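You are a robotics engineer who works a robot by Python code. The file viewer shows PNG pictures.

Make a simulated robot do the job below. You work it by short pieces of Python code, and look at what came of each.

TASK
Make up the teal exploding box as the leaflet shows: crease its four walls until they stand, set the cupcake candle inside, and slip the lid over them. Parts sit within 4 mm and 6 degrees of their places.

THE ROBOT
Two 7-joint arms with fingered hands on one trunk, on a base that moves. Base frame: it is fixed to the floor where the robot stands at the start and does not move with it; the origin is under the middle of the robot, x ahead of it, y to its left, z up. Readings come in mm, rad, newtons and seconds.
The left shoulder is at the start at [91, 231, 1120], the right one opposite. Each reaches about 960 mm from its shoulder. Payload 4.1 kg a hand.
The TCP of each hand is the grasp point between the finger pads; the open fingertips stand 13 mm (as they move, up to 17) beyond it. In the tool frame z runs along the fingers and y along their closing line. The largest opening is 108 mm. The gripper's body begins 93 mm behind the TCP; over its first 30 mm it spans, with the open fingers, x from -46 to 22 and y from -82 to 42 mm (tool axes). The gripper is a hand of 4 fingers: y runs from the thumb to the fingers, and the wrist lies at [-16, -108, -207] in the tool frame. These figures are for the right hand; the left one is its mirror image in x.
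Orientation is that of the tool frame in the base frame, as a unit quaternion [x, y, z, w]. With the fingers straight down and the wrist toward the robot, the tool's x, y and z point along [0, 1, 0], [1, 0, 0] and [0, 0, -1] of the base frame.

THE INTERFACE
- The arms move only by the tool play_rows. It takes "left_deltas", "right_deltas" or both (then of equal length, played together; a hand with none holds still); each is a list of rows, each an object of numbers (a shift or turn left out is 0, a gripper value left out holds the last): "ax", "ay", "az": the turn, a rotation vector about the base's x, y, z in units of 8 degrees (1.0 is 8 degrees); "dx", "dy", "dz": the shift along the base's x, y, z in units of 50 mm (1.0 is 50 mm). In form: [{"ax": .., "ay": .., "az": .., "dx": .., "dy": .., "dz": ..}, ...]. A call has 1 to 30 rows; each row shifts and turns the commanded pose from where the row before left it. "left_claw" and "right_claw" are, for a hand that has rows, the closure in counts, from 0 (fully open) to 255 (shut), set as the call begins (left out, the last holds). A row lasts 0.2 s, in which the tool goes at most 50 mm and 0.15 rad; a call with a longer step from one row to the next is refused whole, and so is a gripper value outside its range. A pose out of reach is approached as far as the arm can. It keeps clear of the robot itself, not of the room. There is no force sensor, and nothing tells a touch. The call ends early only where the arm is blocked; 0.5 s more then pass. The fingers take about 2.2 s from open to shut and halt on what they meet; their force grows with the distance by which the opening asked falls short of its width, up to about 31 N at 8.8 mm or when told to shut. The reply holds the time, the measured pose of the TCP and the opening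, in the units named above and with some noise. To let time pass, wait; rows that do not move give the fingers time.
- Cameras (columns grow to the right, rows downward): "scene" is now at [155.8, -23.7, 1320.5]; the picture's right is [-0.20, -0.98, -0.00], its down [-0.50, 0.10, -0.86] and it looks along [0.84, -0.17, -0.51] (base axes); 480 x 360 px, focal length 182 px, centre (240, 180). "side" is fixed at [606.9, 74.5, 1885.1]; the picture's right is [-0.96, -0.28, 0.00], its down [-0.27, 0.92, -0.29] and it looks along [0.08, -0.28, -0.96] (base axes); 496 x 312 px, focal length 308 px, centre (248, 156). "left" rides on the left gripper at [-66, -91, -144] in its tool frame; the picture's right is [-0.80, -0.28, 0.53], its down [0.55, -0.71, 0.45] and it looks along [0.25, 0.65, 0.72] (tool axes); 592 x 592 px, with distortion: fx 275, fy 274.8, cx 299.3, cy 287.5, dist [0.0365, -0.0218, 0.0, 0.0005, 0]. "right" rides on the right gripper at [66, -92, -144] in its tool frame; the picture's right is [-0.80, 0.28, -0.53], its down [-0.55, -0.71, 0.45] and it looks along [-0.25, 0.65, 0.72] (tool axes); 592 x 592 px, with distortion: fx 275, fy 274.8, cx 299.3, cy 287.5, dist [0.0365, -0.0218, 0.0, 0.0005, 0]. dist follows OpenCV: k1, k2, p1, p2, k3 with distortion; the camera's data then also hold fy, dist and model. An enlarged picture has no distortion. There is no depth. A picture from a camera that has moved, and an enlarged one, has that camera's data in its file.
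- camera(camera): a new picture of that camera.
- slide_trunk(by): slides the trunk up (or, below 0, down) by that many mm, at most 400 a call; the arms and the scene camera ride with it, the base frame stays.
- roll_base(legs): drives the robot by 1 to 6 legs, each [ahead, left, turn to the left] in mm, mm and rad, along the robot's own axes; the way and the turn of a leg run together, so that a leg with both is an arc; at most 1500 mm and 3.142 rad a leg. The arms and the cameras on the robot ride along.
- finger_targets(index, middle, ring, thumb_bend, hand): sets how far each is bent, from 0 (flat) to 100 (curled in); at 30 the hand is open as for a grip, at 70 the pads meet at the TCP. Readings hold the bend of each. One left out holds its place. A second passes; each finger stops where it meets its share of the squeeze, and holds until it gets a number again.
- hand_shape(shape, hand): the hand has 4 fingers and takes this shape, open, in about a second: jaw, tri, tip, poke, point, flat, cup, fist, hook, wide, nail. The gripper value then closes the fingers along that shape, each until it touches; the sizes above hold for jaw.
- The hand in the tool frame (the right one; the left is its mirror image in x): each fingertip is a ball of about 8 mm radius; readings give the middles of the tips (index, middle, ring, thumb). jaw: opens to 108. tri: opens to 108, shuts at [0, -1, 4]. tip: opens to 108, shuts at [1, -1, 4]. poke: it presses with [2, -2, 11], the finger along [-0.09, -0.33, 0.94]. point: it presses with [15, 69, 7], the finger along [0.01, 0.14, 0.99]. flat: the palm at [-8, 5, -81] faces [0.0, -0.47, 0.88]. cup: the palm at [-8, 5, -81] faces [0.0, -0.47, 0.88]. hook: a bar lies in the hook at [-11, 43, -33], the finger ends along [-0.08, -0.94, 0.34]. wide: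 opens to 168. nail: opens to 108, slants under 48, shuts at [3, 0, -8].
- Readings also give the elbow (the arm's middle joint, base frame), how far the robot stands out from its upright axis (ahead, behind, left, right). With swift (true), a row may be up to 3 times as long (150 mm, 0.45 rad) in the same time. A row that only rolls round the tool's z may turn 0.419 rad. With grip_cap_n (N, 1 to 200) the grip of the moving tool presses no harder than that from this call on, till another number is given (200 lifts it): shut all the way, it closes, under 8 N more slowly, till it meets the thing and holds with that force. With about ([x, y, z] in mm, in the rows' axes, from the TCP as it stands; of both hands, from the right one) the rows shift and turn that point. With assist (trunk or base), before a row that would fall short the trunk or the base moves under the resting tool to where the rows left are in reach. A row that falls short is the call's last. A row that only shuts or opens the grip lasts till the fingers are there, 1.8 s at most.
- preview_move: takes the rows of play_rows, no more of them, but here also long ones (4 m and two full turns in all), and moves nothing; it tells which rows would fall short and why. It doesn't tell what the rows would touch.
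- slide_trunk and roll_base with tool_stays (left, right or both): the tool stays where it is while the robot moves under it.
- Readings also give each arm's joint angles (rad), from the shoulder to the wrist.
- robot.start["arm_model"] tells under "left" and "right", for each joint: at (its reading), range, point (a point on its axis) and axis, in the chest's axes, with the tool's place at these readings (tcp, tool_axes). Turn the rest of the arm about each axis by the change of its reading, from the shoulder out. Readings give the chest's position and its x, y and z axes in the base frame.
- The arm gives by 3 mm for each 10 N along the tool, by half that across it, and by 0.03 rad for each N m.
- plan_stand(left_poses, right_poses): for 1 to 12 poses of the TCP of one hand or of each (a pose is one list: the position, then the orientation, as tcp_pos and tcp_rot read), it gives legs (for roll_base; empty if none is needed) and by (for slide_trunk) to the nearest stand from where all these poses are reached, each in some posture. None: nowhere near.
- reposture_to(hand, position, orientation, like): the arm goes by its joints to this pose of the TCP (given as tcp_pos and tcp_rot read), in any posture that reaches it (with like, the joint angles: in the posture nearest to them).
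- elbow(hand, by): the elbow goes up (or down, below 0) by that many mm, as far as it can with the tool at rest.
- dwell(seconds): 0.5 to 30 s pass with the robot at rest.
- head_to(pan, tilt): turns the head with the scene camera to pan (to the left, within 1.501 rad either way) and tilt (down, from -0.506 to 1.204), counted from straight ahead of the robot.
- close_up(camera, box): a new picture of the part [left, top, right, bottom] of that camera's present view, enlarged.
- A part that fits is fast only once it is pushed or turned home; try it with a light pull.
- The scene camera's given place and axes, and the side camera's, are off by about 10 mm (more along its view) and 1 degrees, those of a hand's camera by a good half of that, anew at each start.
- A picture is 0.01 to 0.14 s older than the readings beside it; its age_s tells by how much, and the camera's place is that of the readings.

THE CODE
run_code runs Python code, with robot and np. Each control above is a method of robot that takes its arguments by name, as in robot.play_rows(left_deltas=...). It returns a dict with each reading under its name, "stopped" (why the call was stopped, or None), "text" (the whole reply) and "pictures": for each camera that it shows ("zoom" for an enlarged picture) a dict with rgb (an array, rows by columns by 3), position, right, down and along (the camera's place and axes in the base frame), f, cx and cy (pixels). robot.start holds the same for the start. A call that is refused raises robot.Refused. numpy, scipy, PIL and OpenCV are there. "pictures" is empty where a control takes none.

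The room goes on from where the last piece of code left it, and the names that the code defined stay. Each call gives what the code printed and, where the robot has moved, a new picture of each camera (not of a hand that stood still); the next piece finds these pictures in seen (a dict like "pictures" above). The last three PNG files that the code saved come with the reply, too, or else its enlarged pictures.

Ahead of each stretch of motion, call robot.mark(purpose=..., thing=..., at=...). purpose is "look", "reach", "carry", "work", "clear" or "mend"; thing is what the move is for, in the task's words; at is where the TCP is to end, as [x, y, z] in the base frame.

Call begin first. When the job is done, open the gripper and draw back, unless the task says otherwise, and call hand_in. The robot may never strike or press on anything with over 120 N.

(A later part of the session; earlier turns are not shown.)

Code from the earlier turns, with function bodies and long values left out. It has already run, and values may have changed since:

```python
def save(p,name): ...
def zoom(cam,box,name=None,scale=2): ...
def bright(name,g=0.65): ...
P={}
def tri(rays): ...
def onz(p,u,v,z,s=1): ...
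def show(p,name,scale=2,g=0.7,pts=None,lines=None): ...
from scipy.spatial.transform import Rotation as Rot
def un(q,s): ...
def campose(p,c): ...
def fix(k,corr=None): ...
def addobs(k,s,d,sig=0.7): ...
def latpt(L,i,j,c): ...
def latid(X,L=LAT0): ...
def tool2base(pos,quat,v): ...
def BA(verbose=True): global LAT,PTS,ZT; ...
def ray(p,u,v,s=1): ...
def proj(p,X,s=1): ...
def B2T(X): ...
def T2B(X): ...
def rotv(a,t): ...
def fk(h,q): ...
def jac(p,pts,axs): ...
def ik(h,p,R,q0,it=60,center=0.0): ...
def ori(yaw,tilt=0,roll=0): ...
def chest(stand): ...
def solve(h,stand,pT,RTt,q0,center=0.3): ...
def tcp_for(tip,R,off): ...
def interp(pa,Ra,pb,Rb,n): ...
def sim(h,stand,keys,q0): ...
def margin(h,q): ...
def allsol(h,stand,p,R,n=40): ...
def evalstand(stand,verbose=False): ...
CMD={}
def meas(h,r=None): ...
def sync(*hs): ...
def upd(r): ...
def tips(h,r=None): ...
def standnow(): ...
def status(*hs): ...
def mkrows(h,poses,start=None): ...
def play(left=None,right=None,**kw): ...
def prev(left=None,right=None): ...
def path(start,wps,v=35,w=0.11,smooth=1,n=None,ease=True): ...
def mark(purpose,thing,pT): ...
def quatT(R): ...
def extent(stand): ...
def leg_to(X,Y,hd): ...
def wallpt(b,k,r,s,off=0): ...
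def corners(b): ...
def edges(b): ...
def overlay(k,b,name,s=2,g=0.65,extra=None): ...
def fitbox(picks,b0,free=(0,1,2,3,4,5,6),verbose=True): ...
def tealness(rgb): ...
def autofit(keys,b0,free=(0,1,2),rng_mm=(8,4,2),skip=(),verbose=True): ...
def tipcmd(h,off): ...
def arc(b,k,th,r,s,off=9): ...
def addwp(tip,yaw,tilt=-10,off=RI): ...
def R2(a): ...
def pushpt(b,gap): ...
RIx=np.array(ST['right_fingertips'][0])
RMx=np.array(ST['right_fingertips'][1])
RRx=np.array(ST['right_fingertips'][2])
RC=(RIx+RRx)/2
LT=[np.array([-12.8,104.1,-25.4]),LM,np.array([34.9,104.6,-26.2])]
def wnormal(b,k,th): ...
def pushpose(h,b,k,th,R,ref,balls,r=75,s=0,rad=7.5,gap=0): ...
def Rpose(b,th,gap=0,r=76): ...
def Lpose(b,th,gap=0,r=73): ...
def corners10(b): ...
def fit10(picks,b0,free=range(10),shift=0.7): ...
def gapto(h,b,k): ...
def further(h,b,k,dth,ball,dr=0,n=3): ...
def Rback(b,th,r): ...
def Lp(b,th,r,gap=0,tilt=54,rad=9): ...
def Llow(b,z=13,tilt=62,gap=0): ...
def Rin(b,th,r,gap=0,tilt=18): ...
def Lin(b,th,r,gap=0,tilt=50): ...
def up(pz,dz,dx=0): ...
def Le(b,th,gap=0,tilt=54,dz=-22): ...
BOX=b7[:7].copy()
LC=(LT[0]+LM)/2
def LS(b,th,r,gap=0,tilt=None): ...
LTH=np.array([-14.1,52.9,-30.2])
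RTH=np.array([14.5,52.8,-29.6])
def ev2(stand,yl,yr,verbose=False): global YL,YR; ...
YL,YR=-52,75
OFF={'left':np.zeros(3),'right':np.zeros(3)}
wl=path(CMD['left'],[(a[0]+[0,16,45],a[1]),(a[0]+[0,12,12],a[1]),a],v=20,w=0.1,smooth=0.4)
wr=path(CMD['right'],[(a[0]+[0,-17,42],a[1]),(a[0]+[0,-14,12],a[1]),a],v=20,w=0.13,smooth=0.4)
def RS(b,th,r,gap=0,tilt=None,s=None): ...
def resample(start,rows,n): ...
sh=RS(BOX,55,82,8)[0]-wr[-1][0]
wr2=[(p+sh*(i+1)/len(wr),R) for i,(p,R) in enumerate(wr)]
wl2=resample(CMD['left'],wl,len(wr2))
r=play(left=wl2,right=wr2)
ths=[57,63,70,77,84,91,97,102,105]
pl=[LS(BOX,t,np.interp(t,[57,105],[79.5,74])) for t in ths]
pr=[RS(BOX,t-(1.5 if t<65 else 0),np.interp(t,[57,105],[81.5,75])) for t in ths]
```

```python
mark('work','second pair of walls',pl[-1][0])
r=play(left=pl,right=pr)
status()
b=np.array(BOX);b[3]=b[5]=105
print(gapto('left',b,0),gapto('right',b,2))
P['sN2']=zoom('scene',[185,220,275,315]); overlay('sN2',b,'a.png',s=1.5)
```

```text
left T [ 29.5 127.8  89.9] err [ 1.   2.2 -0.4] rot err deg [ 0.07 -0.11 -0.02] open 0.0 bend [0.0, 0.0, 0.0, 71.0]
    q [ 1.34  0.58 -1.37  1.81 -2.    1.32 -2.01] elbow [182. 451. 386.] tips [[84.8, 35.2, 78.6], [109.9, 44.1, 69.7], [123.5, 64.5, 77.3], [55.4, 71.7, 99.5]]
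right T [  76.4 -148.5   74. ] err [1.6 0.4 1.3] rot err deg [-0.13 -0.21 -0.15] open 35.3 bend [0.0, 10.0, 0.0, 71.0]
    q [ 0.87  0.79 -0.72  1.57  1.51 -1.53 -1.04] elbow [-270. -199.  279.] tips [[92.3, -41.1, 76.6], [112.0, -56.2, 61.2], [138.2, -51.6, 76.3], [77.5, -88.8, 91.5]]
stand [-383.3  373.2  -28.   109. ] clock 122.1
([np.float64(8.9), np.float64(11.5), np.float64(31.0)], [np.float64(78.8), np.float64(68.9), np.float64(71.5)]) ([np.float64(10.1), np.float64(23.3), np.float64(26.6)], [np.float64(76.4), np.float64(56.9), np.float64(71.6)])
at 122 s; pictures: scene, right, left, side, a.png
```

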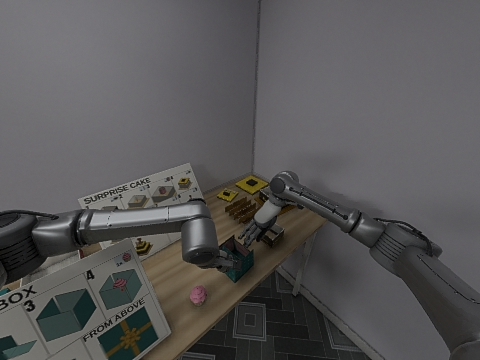

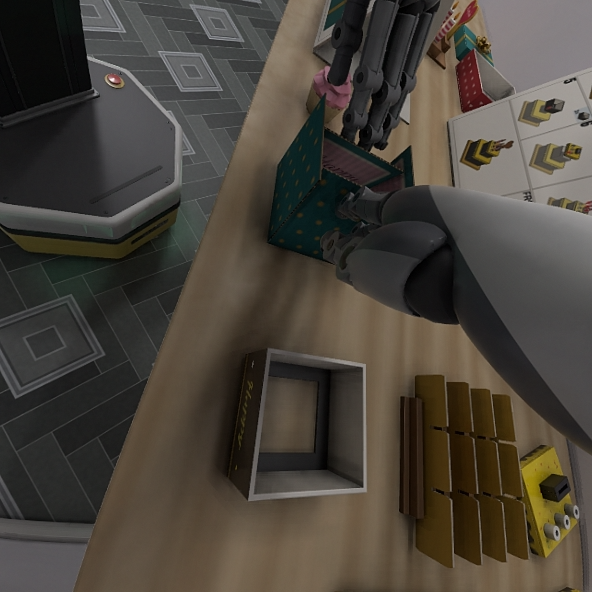

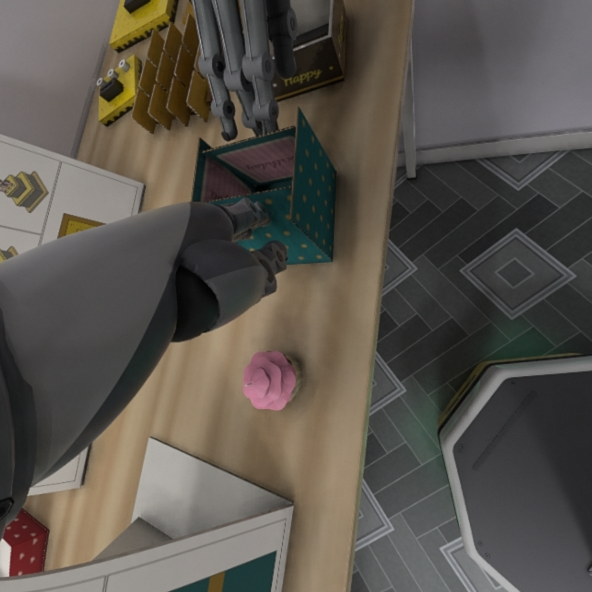

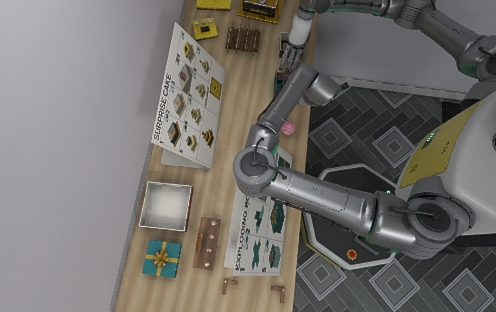

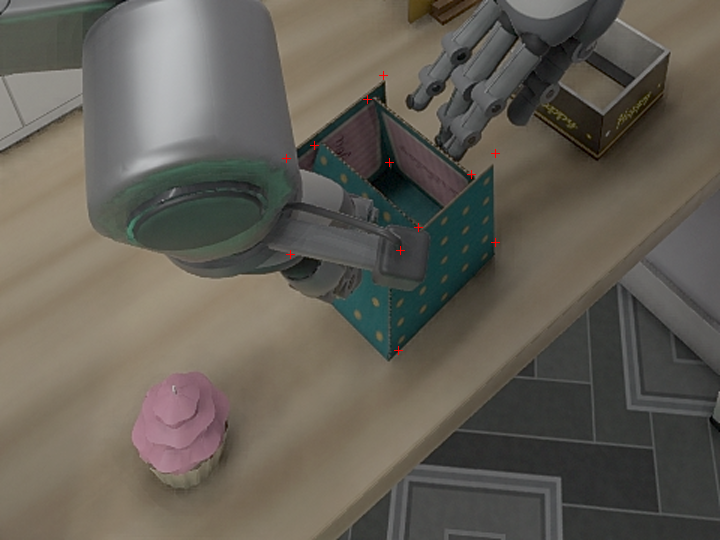

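```python
P['sN3']=zoom('scene',[210,228,262,290]); show(P['sN3'],'a.png',1.5,0.65)
P['lN3']=zoom('left',[170,90,360,280]); show(P['lN3'],'b.png',1.5,0.65)
P['rN3']=zoom('right',[245,85,435,275]); show(P['rN3'],'c.png',1.5,0.65)
for k in ('sN3','lN3','rN3'): print(P[k]['rgb'].shape)
```

```text
(360, 480, 3)
(592, 592, 3)
(592, 592, 3)
at 122 s; pictures: a.png, b.png, c.png
```

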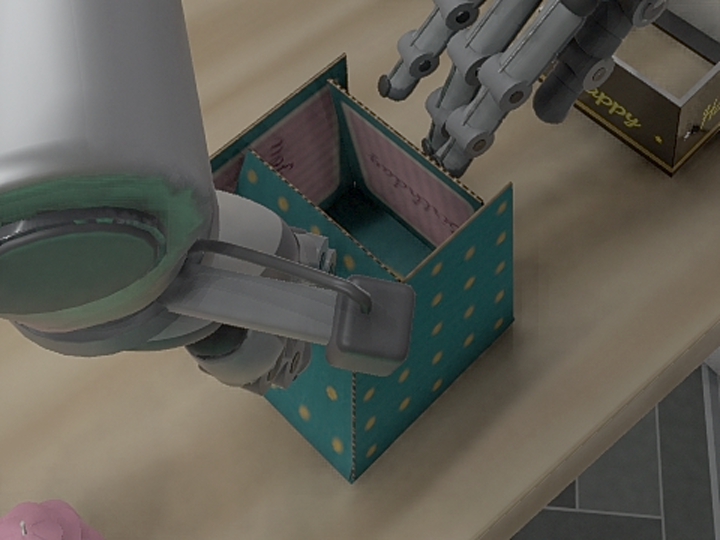

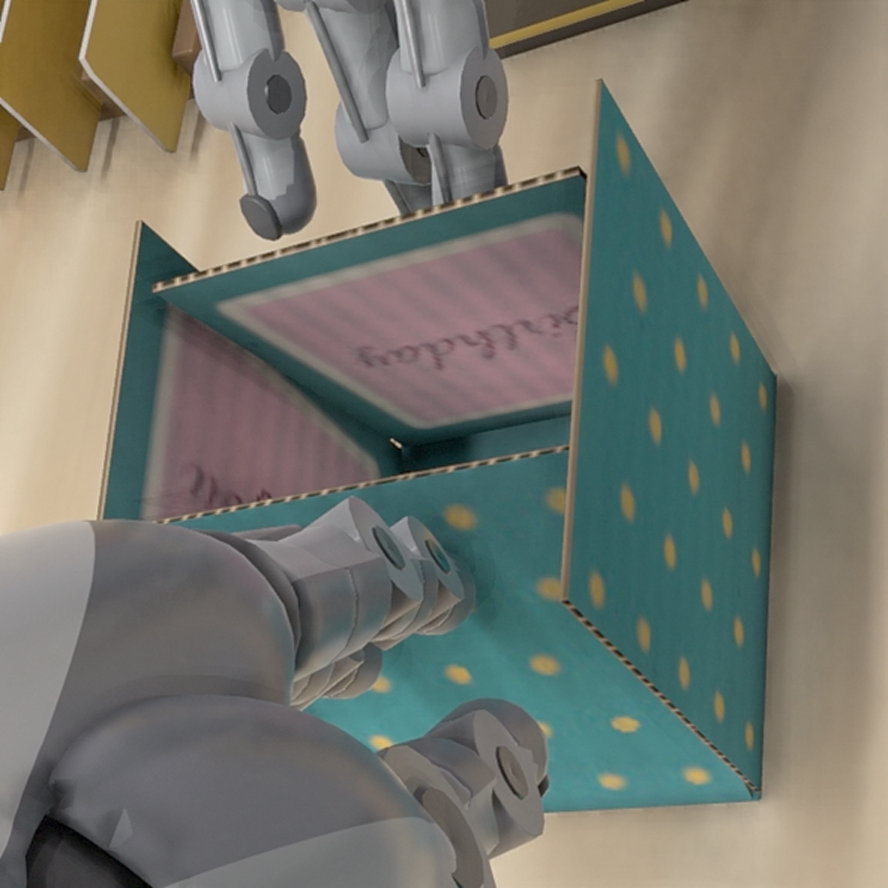

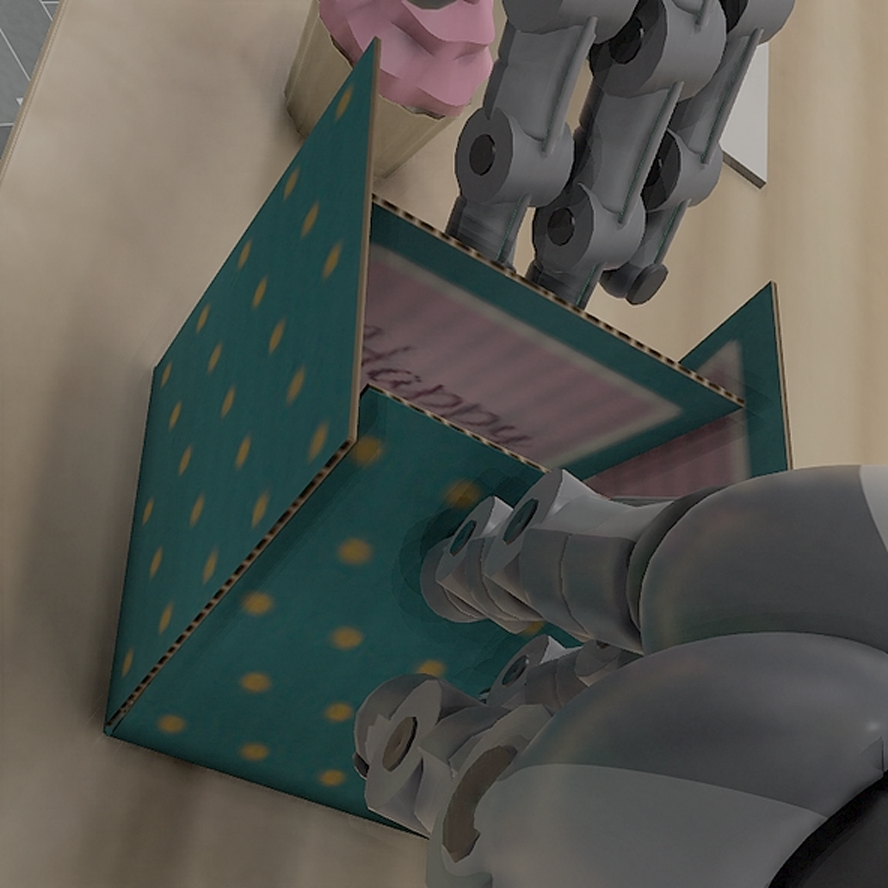

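```python
b=fit10([('sN3',1.5,{'F-':(345,53),'B+':(331,82),'M+':(511,183),'MB':(514,320),'HM':(352,483),'H-':(246,149)}),
 ('lN3',1.5,{'M+':(600,80),'M-':(566,600),'MB':(777,376),'HM':(760,798),'F-':(139,221),'B+':(154,288),'B-':(581,171)}),
 ('rN3',1.5,{'M-':(377,38),'M+':(354,440),'HM':(154,369),'MB':(106,735),'F+':(774,282),'H-':(743,404),'B-':(368,387)})],b)
print(gapto('left',b[:7],0),gapto('right',b[:7],2))
```

```text
box [100.5   4.4  95.5 110.6  90.9 101.1  90.    0.8  -0.1   0.3] sd [0.6 1.  0.2 0.4 0.3 0.3 0.3 0.7 0.2 0.2] 
   res [ 0.2  0.6 -0.5 -0.8 -0.  -0.3 -0.4  0.1  0.4 -0.9  1.6  0.4 -0.2 -0.   0.   0.3 -0.3  0.2  0.1 -0.7  0.1  0.5  0.3  0.2  0.  -0.4  0.  -0.2 -0.5  0.1  0.4
  0.5 -0.3 -0.7  0.3  0.2  0.4 -0.2 -0.3 -0.3]
([np.float64(11.7), np.float64(14.6), np.float64(35.1)], [np.float64(79.4), np.float64(68.8), np.float64(69.1)]) ([np.float64(10.1), np.float64(23.8), np.float64(24.6)], [np.float64(75.8), np.float64(57.5), np.float64(72.7)])
at 122 s; pictures: none, as the robot has not moved
```

```python
BOX=b[:7].copy()
for h in ('left','right'): OFF[h]=meas(h)[0]-CMD[h][0]
pr=path(CMD['right'],[RS(BOX,98,56),RS(BOX,96,35)],n=7)
pl=resample(CMD['left'],further('left',BOX,0,10,0,dr=-8,n=7),7)
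def cl(h,rows,balls):
    p,R=rows[-1];return [(p+OFF[h]+R@np.array(x)).round().tolist() for x in balls]
print(cl('left',pl,list(LT)+[LTH]),cl('right',pr,[RIx,RMx,RRx,RTH]))
print({k:v.round().tolist() for k,v in corners(BOX).items()})
r=prev(pl,pr)
if 'every row' in r['text']:
    mark('work','second pair of walls',pl[-1][0])
    r=play(left=pl,right=pr);status()
    P['sN4']=zoom('scene',[210,228,262,290]); show(P['sN4'],'a.png',1.5,0.65)
    P['lN4']=zoom('left',[170,100,380,310]); show(P['lN4'],'b.png',1.5,0.65)
    P['rN4']=zoom('right',[245,30,455,240]); show(P['rN4'],'c.png',1.5,0.65)
```

```text
[[86.0, 27.0, 66.0], [110.0, 35.0, 58.0], [124.0, 56.0, 66.0], [56.0, 62.0, 88.0]] [[88.0, -52.0, 37.0], [108.0, -66.0, 21.0], [135.0, -63.0, 37.0], [73.0, -99.0, 51.0]]
{'H+': [55.0, 16.0, 89.0], 'H-': [144.0, 24.0, 89.0], 'HM': [47.0, 49.0, 0.0], 'M+': [57.0, -45.0, 95.0], 'M-': [49.0, 44.0, 95.0], 'MB': [56.0, -49.0, 0.0], 'B+': [148.0, -22.0, 93.0], 'B-': [59.0, -31.0, 93.0], 'BF': [154.0, -40.0, 0.0], 'F+': [145.0, 54.0, 95.0], 'F-': [154.0, -35.0, 95.0], 'FH': [145.0, 58.0, 0.0]}
every row is in reach
left T [ 29.6 118.4  78.6] err [ 0.2  2.1 -0.7] rot err deg [-0.14 -0.21  0.2 ] open 103.7 bend [0.0, 0.0, 0.0, 71.0]
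    q [ 1.33  0.56 -1.38  1.78 -2.01  1.31 -2.02] elbow [176. 438. 377.] tips [[86.0, 27.5, 68.1], [110.4, 34.9, 58.8], [123.9, 55.4, 66.3], [55.7, 62.4, 88.4]]
right T [  70.2 -158.5   31.9] err [-0.6  1.1 -0.7] rot err deg [ 0.07 -0.36 -0.02] open 35.1 bend [0.0, 10.0, 0.0, 71.0]
    q [ 0.82  0.77 -0.73  1.51  1.48 -1.49 -1.11] elbow [-276. -195.  263.] tips [[85.9, -51.1, 34.7], [105.6, -66.1, 19.3], [131.8, -61.5, 34.4], [71.1, -98.8, 49.5]]
stand [-383.2  373.2  -28.   109. ] clock 124.3
at 124 s; pictures: scene, right, left, side, a.png, b.png, c.png
```

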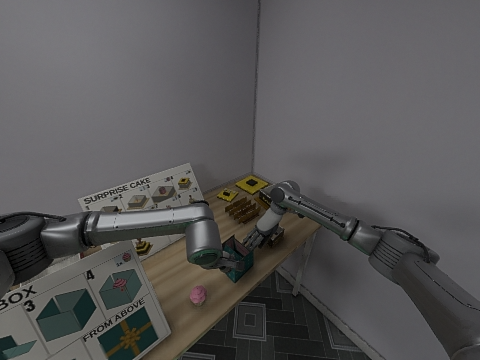

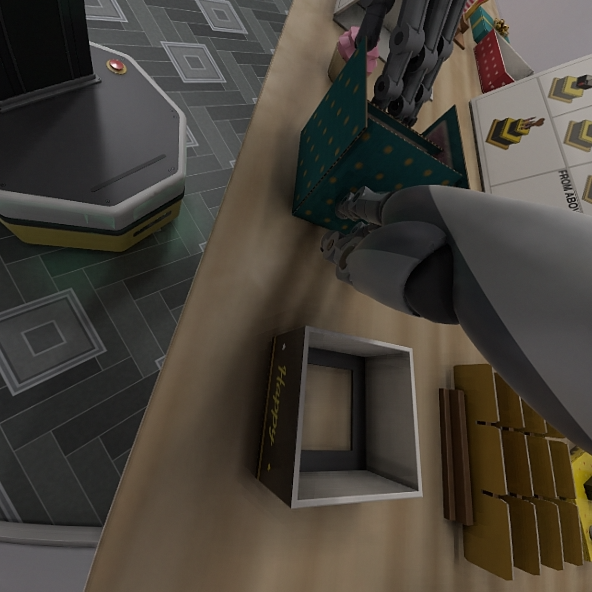

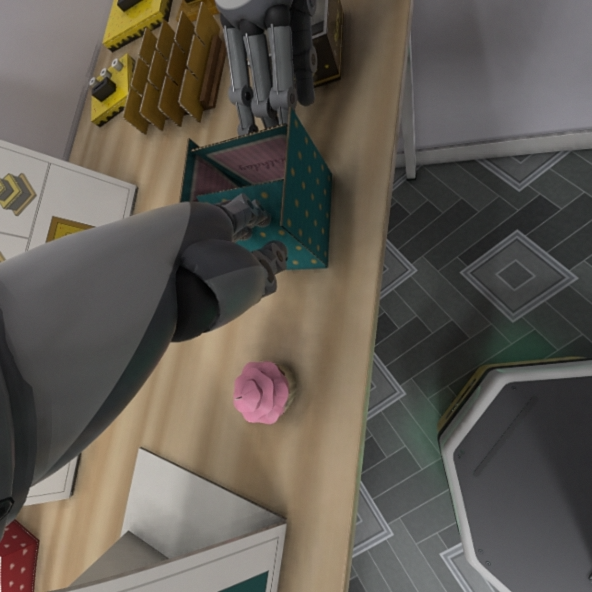

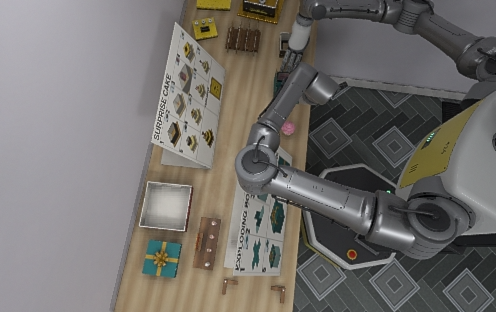

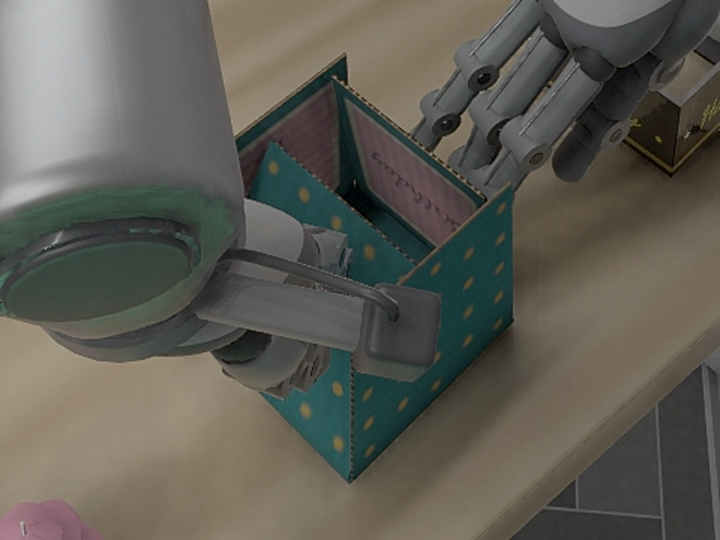

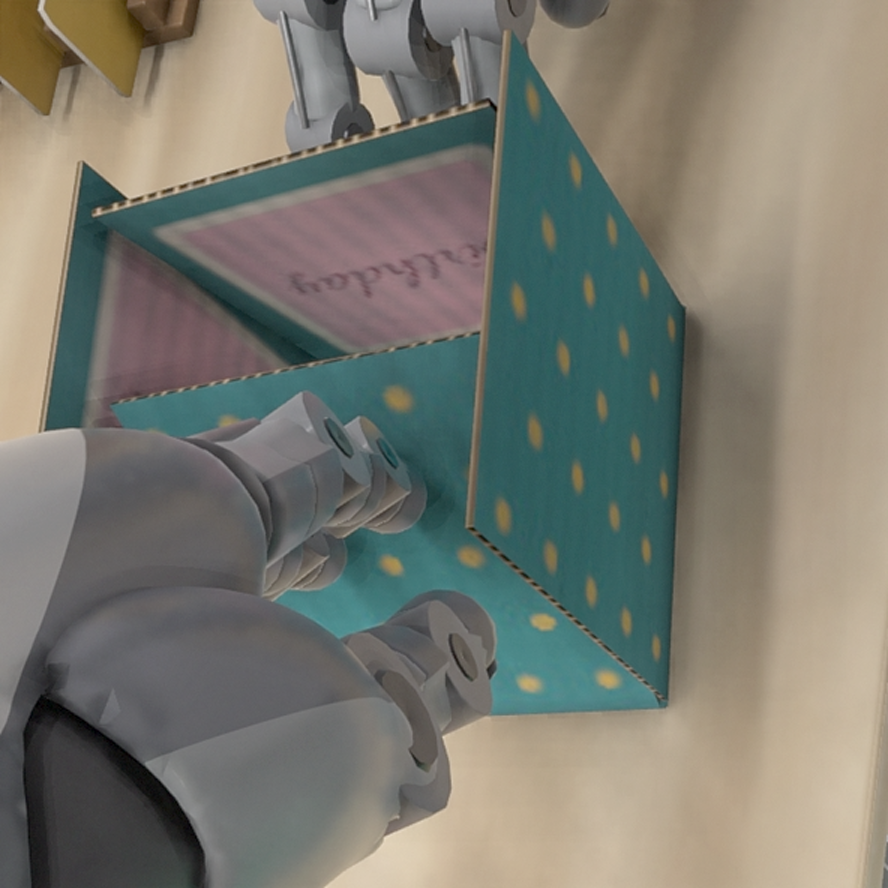

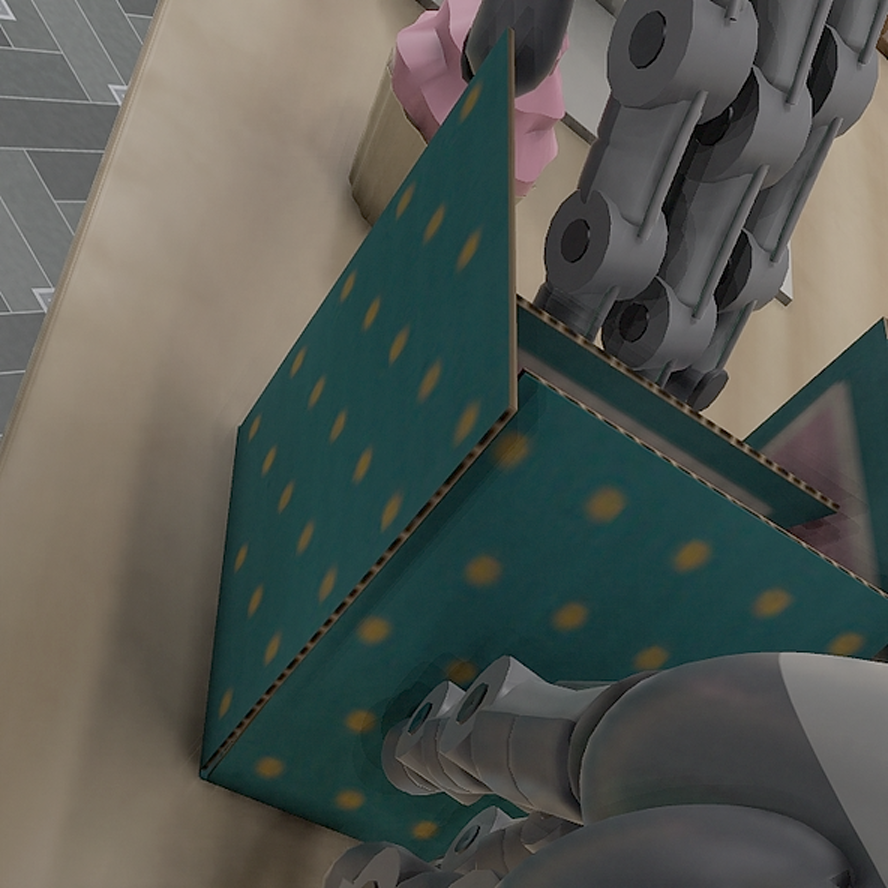

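```python
b=fit10([('sN4',1.5,{'F-':(345,53),'B+':(334,77),'M+':(510,183),'MB':(514,320),'HM':(350,483),'H-':(272,141)}),
 ('lN4',1.5,{'M+':(508,31),'M-':(470,526),'MB':(685,308),'HM':(667,706),'F-':(81,161),'B+':(93,213),'B-':(490,102),'H-':(113,404)}),
 ('rN4',1.5,{'M-':(511,29),'M+':(513,409),'HM':(240,428),'MB':(202,775),'F+':(885,319),'H-':(837,510),'B-':(524,372)})],BOX)
print(gapto('left',b[:7],0),gapto('right',b[:7],2))
```

```text
box [100.7   5.   95.2 119.4  90.8  99.6  90.    0.3  -0.    0.4] sd [0.6 0.9 0.2 0.3 0.2 0.2 0.3 0.7 0.2 0.2] 
   res [ 0.   0.5 -0.2 -0.4  0.  -0.1 -0.7  0.5  0.5 -0.9  0.5  0.  -0.2  0.1 -0.1  0.1 -0.3  0.3 -0.4 -1.2  0.3  0.8  0.8  0.2 -0.1 -0.3  0.4 -0.  -0.1 -0.4  0.1
 -0.1 -0.2  0.6 -0.4  0.1  0.5  0.2  0.7 -0.3 -0.  -0.3]
([np.float64(11.2), np.float64(11.1), np.float64(31.5)], [np.float64(71.7), np.float64(61.0), np.float64(58.2)]) ([np.float64(11.0), np.float64(25.0), np.float64(25.3)], [np.float64(33.1), np.float64(15.2), np.float64(30.4)])
at 124 s; pictures: none, as the robot has not moved
```

```python
BOX=b[:7].copy()
pl=further('left',BOX,0,11.5,0,dr=-3,n=4)
pl=[(p+np.array([3.5,0.3,0])*(i+1)/4,R) for i,(p,R) in enumerate(pl)]
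OFF['left']=meas('left')[0]-CMD['left'][0]
print(cl('left',pl,list(LT)+[LTH]))
mark('work','second pair of walls',pl[-1][0])
r=play(left=pl);status('left')
P['sN5']=zoom('scene',[210,228,262,290]); show(P['sN5'],'a.png',1.5,0.65)
P['lN5']=zoom('left',[160,90,380,310]); show(P['lN5'],'b.png',1.5,0.65)
P['rN5']=zoom('right',[265,30,475,240]); show(P['rN5'],'c.png',1.5,0.65)
```

```text
[[90.0, 16.0, 57.0], [114.0, 24.0, 49.0], [128.0, 45.0, 57.0], [60.0, 52.0, 79.0]]
left T [ 36.1 106.4  69.5] err [ 2.2  0.8 -1.1] rot err deg [-0.14 -0.21  0.2 ] open 0.0 bend [0.0, 0.0, 0.0, 71.0]
    q [ 1.33  0.53 -1.39  1.73 -2.02  1.29 -2.04] elbow [176. 433. 373.] tips [[92.5, 13.1, 58.3], [116.8, 22.9, 49.7], [130.3, 43.4, 57.2], [62.2, 50.4, 79.3]]
stand [-383.2  373.2  -28.   109. ] clock 125.6
at 126 s; pictures: scene, left, side, a.png, b.png, c.png
```

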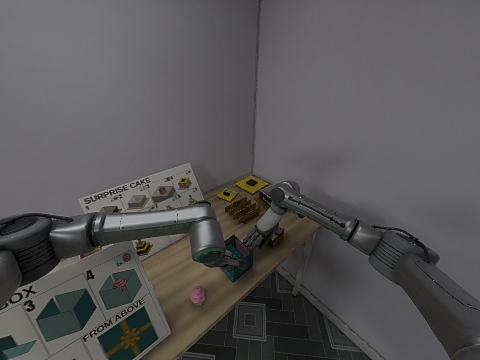

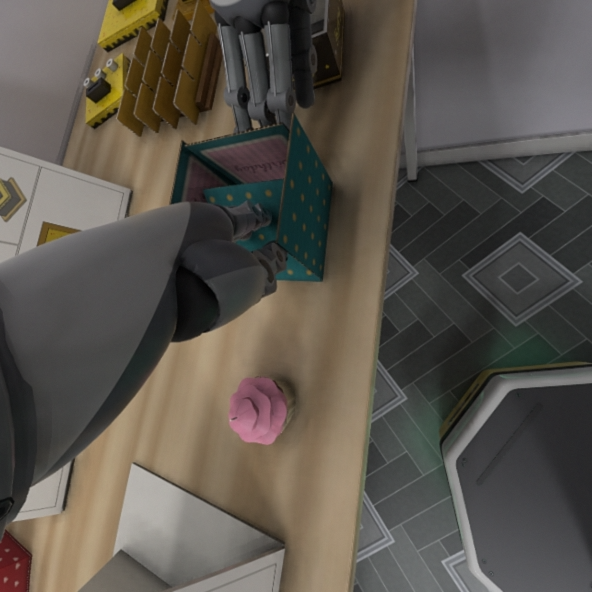

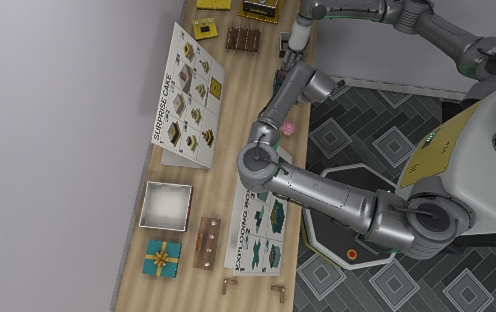

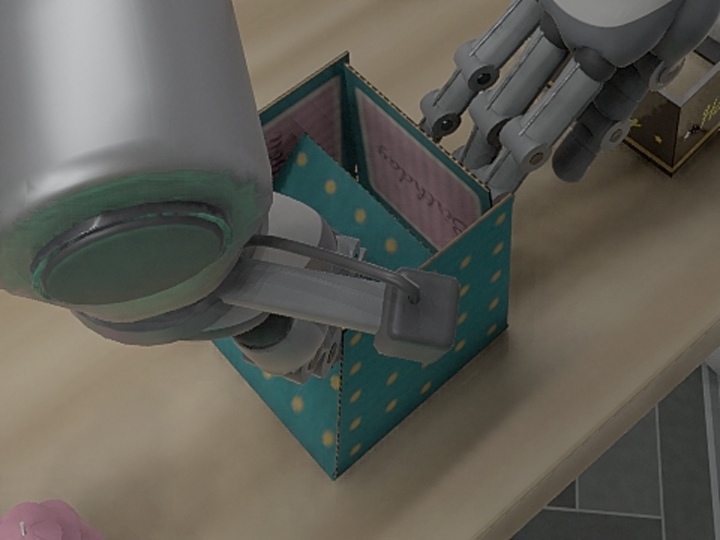

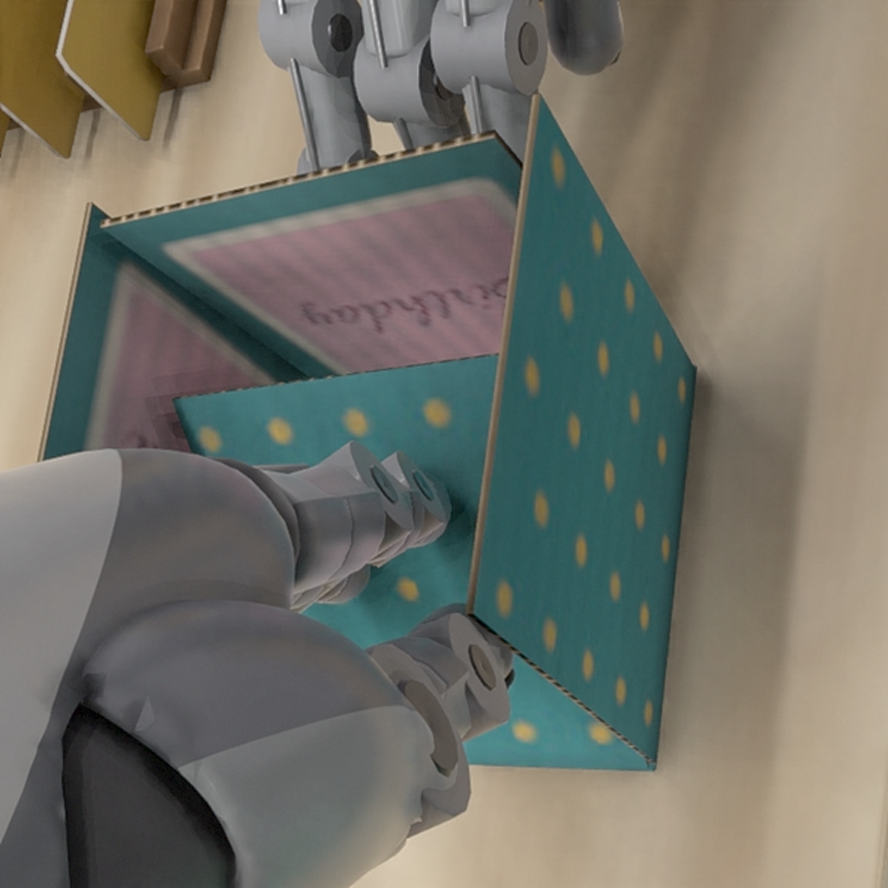

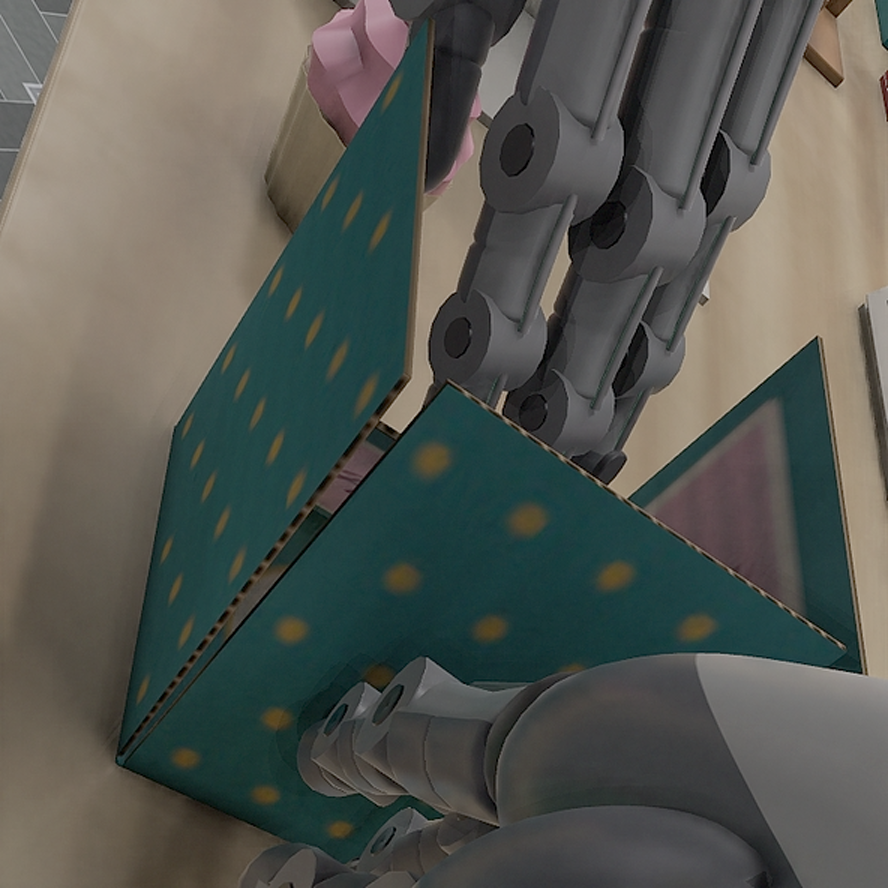

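```python
b=fit10([('sN5',1.5,{'F-':(346,51),'B+':(346,66),'M+':(511,194),'MB':(509,326),'HM':(334,479),'H-':(304,133)}),
 ('lN5',1.5,{'M+':(536,94),'M-':(471,614),'MB':(697,367),'HM':(655,769),'F-':(90,203),'B+':(103,224),'B-':(495,133),'H-':(175,399)}),
 ('rN5',1.5,{'M-':(431,20),'M+':(407,375),'HM':(176,428),'MB':(118,762),'F+':(819,337),'B+':(847,653),'B-':(448,382)})],BOX)
print(gapto('left',b[:7],0),gapto('right',b[:7],2))
```

```text
box [102.8   5.6  92.1 132.8  88.4  95.6  89.9  -0.2  -0.1   0.5] sd [0.6 0.9 0.2 0.5 0.2 0.2 0.3 0.6 0.2 0.2] 
   res [ 0.5  0.5 -0.1 -0.7 -0.2  0.1 -1.   0.3  0.6 -0.5  0.3  0.1 -0.   0.2  0.  -0.1 -0.6  0.2 -0.  -1.3  0.1  0.7  0.4  0.2  0.1 -0.2 -0.2  0.1  0.  -0.7  0.2
 -0.  -0.2  0.5 -0.3 -0.1  0.6  0.3  0.  -0.3 -0.1 -0.2]
([np.float64(9.2), np.float64(9.9), np.float64(29.6)], [np.float64(70.7), np.float64(58.4), np.float64(50.3)]) ([np.float64(10.2), np.float64(24.3), np.float64(22.1)], [np.float64(33.7), np.float64(16.9), np.float64(32.3)])
at 126 s; pictures: none, as the robot has not moved
```

```python
BOX=b[:7].copy()
for h in ('left','right'): OFF[h]=meas(h)[0]-CMD[h][0]
RS2=lambda th,r,gap=0,s=11: RS(BOX,th,r,gap,s=s)
pr=path(CMD['right'],[RS2(82,40,1,8),RS2(70,58,3,10),RS2(67,79,2)],n=9)
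ths=[70,76,84,92,100,107,113,117,119]
pr+=[RS2(t,np.interp(t,[67,119],[79,72])) for t in ths]
def LS2(th,r,gap=0,ds=0):
    p,R=LS(BOX,th,r,gap);return p+[ds,0,0],R
pl=[CMD['left']]+path(CMD['left'],[LS2(120,66,0,2),LS2(106,64,0,1),LS2(96,58,0.5),LS2(97,42,0),LS2(99,35,0)],n=11,smooth=0.3)
for x in pl: print(cl('left',[x],list(LT)+[LTH]))
for x in pr: print(cl('right',[x],[RIx,RMx,RRx,RTH]))
print({k:v.round().tolist() for k,v in corners(BOX).items()})
r=prev(pl+[pl[-1]]*(len(pr)-len(pl)),pr)
```

```text
[[91.0, 15.0, 57.0], [116.0, 23.0, 49.0], [130.0, 43.0, 57.0], [62.0, 50.0, 79.0]]
[[92.0, 17.0, 59.0], [116.0, 25.0, 51.0], [130.0, 46.0, 59.0], [62.0, 53.0, 82.0]]
[[92.0, 23.0, 62.0], [116.0, 31.0, 54.0], [130.0, 52.0, 63.0], [62.0, 58.0, 86.0]]
[[91.0, 29.0, 65.0], [116.0, 37.0, 57.0], [129.0, 58.0, 65.0], [62.0, 64.0, 89.0]]
[[91.0, 36.0, 67.0], [115.0, 44.0, 60.0], [129.0, 65.0, 68.0], [62.0, 71.0, 91.0]]
[[90.0, 43.0, 68.0], [115.0, 51.0, 60.0], [128.0, 72.0, 68.0], [61.0, 79.0, 91.0]]
[[89.0, 50.0, 66.0], [114.0, 58.0, 58.0], [127.0, 79.0, 66.0], [60.0, 85.0, 88.0]]
[[89.0, 55.0, 62.0], [113.0, 63.0, 55.0], [127.0, 84.0, 63.0], [59.0, 91.0, 84.0]]
[[89.0, 57.0, 56.0], [113.0, 65.0, 48.0], [127.0, 86.0, 56.0], [59.0, 93.0, 78.0]]
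[[89.0, 58.0, 48.0], [113.0, 66.0, 41.0], [127.0, 87.0, 49.0], [59.0, 94.0, 70.0]]
[[89.0, 58.0, 43.0], [113.0, 66.0, 35.0], [127.0, 87.0, 43.0], [59.0, 94.0, 65.0]]
[[89.0, 58.0, 40.0], [113.0, 66.0, 33.0], [127.0, 86.0, 41.0], [59.0, 93.0, 63.0]]
[[87.0, -54.0, 36.0], [107.0, -68.0, 20.0], [134.0, -65.0, 36.0], [73.0, -101.0, 51.0]]
[[89.0, -60.0, 38.0], [108.0, -74.0, 22.0], [136.0, -70.0, 38.0], [75.0, -106.0, 54.0]]
[[90.0, -65.0, 41.0], [109.0, -79.0, 26.0], [137.0, -75.0, 42.0], [75.0, -111.0, 58.0]]
[[91.0, -69.0, 46.0], [110.0, -83.0, 31.0], [137.0, -79.0, 46.0], [76.0, -115.0, 63.0]]
[[92.0, -74.0, 49.0], [111.0, -88.0, 34.0], [139.0, -84.0, 50.0], [78.0, -120.0, 67.0]]
[[93.0, -78.0, 55.0], [112.0, -93.0, 39.0], [139.0, -88.0, 55.0], [78.0, -124.0, 72.0]]
[[94.0, -82.0, 60.0], [113.0, -96.0, 45.0], [140.0, -92.0, 60.0], [79.0, -128.0, 77.0]]
[[94.0, -84.0, 64.0], [113.0, -99.0, 49.0], [140.0, -94.0, 64.0], [79.0, -130.0, 82.0]]
[[94.0, -85.0, 66.0], [113.0, -100.0, 51.0], [140.0, -95.0, 66.0], [79.0, -131.0, 83.0]]
[[94.0, -80.0, 69.0], [113.0, -94.0, 54.0], [140.0, -90.0, 69.0], [79.0, -126.0, 86.0]]
[[94.0, -72.0, 72.0], [113.0, -86.0, 57.0], [140.0, -82.0, 72.0], [79.0, -119.0, 88.0]]
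[[93.0, -62.0, 75.0], [112.0, -76.0, 59.0], [140.0, -72.0, 75.0], [78.0, -109.0, 91.0]]
[[93.0, -51.0, 76.0], [112.0, -65.0, 61.0], [139.0, -62.0, 76.0], [78.0, -98.0, 91.0]]
[[92.0, -41.0, 76.0], [112.0, -54.0, 61.0], [139.0, -51.0, 77.0], [77.0, -88.0, 91.0]]
[[92.0, -32.0, 75.0], [111.0, -45.0, 60.0], [138.0, -42.0, 75.0], [77.0, -79.0, 90.0]]
[[92.0, -24.0, 73.0], [111.0, -38.0, 58.0], [138.0, -34.0, 73.0], [77.0, -71.0, 88.0]]
[[92.0, -19.0, 71.0], [111.0, -33.0, 56.0], [138.0, -29.0, 72.0], [77.0, -66.0, 87.0]]
[[92.0, -17.0, 70.0], [111.0, -31.0, 55.0], [138.0, -27.0, 71.0], [77.0, -63.0, 86.0]]
{'H+': [59.0, -11.0, 70.0], 'H-': [148.0, -8.0, 70.0], 'HM': [52.0, 53.0, 0.0], 'M+': [53.0, -41.0, 95.0], 'M-': [49.0, 48.0, 95.0], 'MB': [55.0, -45.0, 0.0], 'B+': [149.0, -33.0, 95.0], 'B-': [60.0, -36.0, 95.0], 'BF': [154.0, -42.0, 0.0], 'F+': [151.0, 52.0, 95.0], 'F-': [154.0, -37.0, 95.0], 'FH': [150.0, 56.0, 0.0]}
every row is in reach
at 126 s; pictures: scene, side
```

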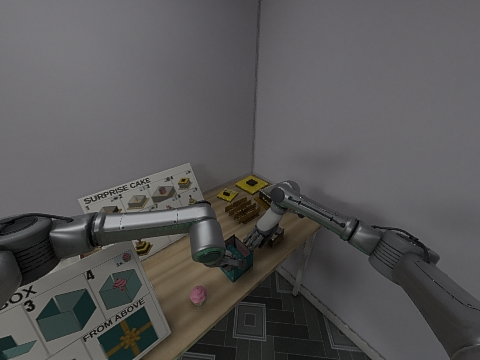

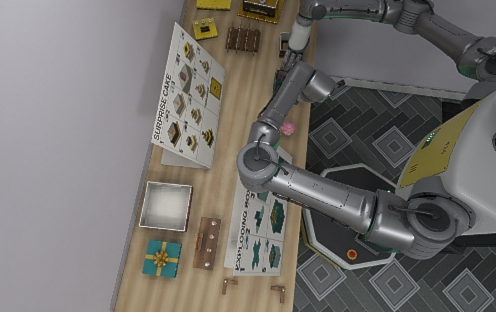

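```python
pr=[(p+np.array([-1.5,0,0])*min(1,i/4),R) for i,(p,R) in enumerate(pr)]
mark('work','second pair of walls',pr[-1][0])
r=play(left=pl,right=pr);status()
P['sN6']=zoom('scene',[210,228,262,290]); show(P['sN6'],'a.png',1.5,0.65)
P['lN6']=zoom('left',[160,40,380,260]); show(P['lN6'],'b.png',1.5,0.65)
P['rN6']=zoom('right',[245,90,455,300]); show(P['rN6'],'c.png',1.5,0.65)
```

```text
left T [ 29.6 150.1  52.6] err [-1.2  1.5 -0.7] rot err deg [0.31 0.05 0.3 ] open 103.6 bend [0.0, 0.0, 0.0, 71.0]
    q [ 1.29  0.61 -1.42  1.85 -2.07  1.28 -1.99] elbow [183. 469. 366.] tips [[85.5, 57.8, 42.1], [110.6, 66.8, 33.2], [124.0, 87.3, 40.7], [55.8, 94.2, 62.6]]
right T [  77.5 -123.9   70.7] err [2.7 0.5 1. ] rot err deg [ 0.01 -0.18 -0.16] open 35.6 bend [0.0, 10.0, 0.0, 71.0]
    q [ 0.86  0.78 -0.74  1.63  1.49 -1.51 -0.97] elbow [-270. -198.  273.] tips [[93.4, -16.5, 71.7], [113.0, -31.8, 56.5], [139.2, -27.0, 71.4], [78.6, -63.9, 87.4]]
stand [-383.3  373.2  -28.   108.5] clock 129.5
at 130 s; pictures: scene, right, left, side, a.png, b.png, c.png
```

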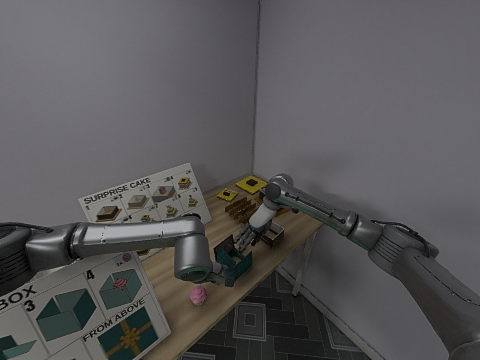

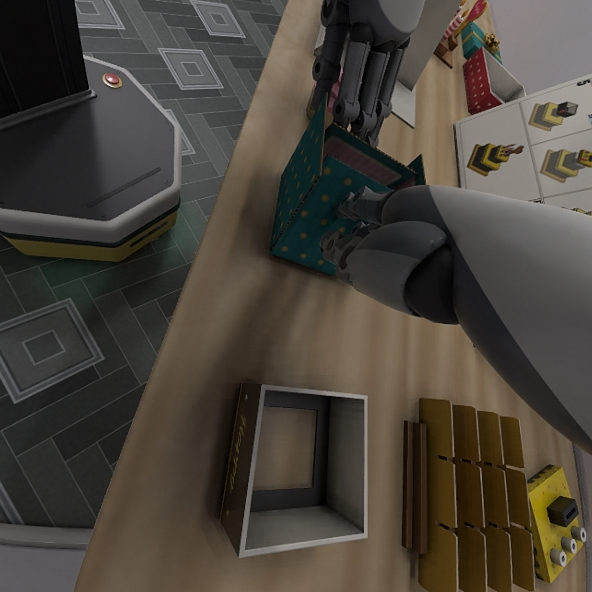

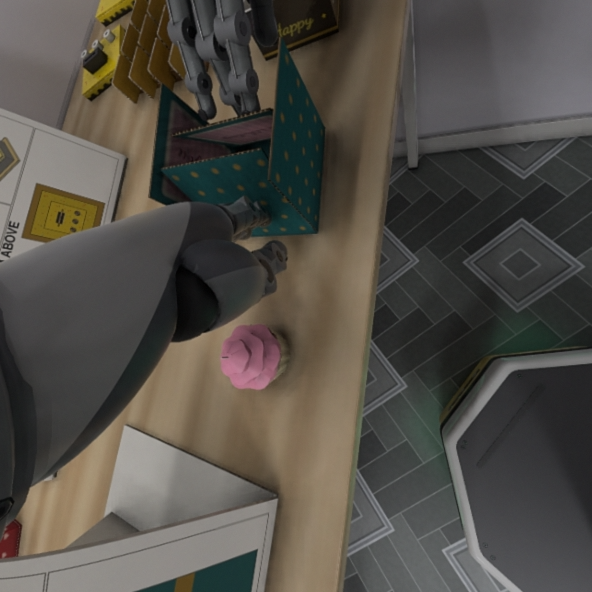

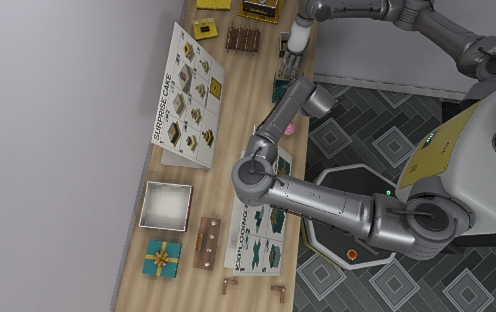

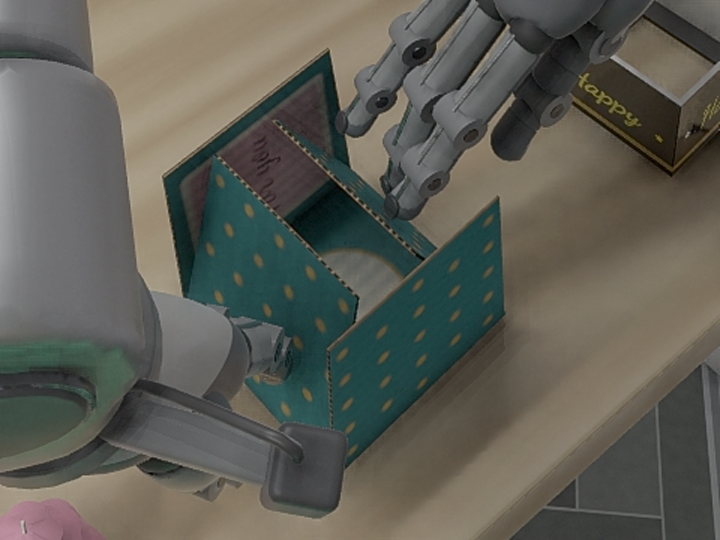

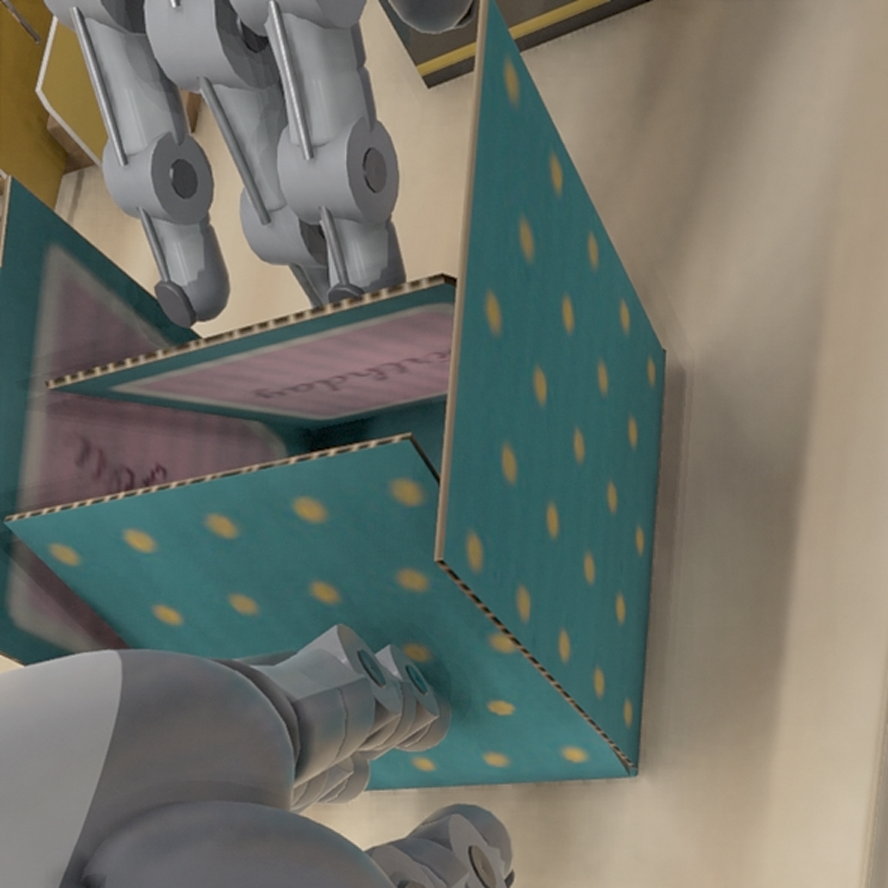

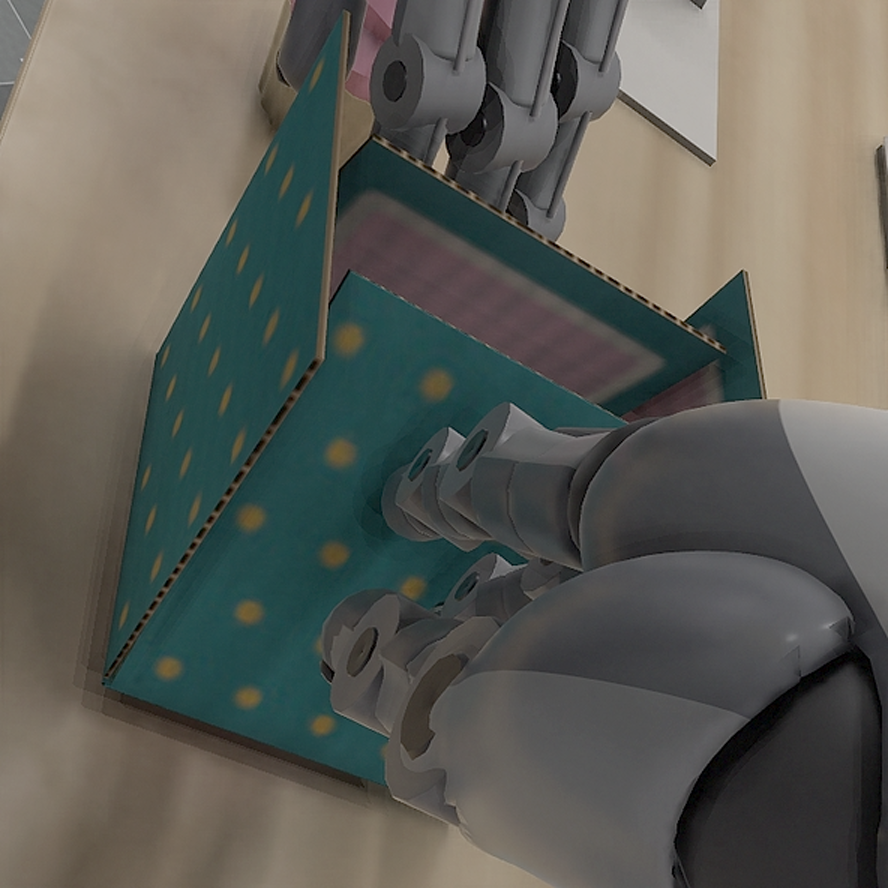

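```python
b=fit10([('sN6',1.5,{'F-':(328,48),'F+':(163,177),'B+':(273,121),'M+':(498,196),'M-':(329,348),'MB':(505,314),'H-':(216,154),'H+':(358,298)}),
 ('lN6',1.5,{'M-':(439,560),'MB':(665,351),'HM':(637,774),'F-':(8,176),'B+':(49,385),'B-':(444,276),'H-':(6,519),'H+':(411,436)}),
 ('rN6',1.5,{'M-':(347,11),'M+':(320,359),'HM':(158,356),'MB':(104,684),'F+':(745,271),'H+':(374,137),'H-':(725,349),'B-':(350,269)})],BOX)
print(gapto('left',b[:7],0),gapto('right',b[:7],2));print({k:v.round(1).tolist() for k,v in corners10(b).items()})
```

```text
box [103.7   7.7  92.6 106.8  87.1 115.8  89.9   5.4  -5.    0.1] sd [0.7 0.8 0.1 0.2 0.2 0.2 0.3 0.6 0.2 0.2] 
   res [ 0.2  0.3  0.2 -0.1 -0.  -0.6 -0.  -0.2 -0.2  0.6 -0.3 -0.3  0.   0.4  0.3 -0.2 -0.  -0.1 -0.2  0.2 -0.2 -1.1  0.2  0.4 -0.1  0.2  0.1 -0.   0.5  0.3  0.1
 -0.1  0.1 -0.2 -0.   0.   0.   0.3 -0.1 -0.1  0.8  0.2 -0.2 -0.9  0.6  0.2 -0.2 -0.3]
([np.float64(13.7), np.float64(18.6), np.float64(39.9)], [np.float64(39.6), np.float64(28.8), np.float64(30.3)]) ([np.float64(8.1), np.float64(16.1), np.float64(19.3)], [np.float64(75.5), np.float64(54.8), np.float64(69.7)])
{'H+': [58.2, 35.4, 94.4], 'H-': [147.5, 39.4, 93.9], 'HM': [52.5, 54.5, 1.6], 'M+': [52.0, -30.9, 104.2], 'M-': [48.0, 58.1, 96.3], 'MB': [56.7, -43.3, 10.2], 'B+': [148.8, 9.2, 91.1], 'B-': [59.5, 5.3, 91.6], 'BF': [154.8, -39.1, 9.7], 'F+': [151.2, 62.7, 95.9], 'F-': [155.2, -26.3, 103.7], 'FH': [150.7, 58.6, 1.1]}
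at 130 s; pictures: none, as the robot has not moved
```

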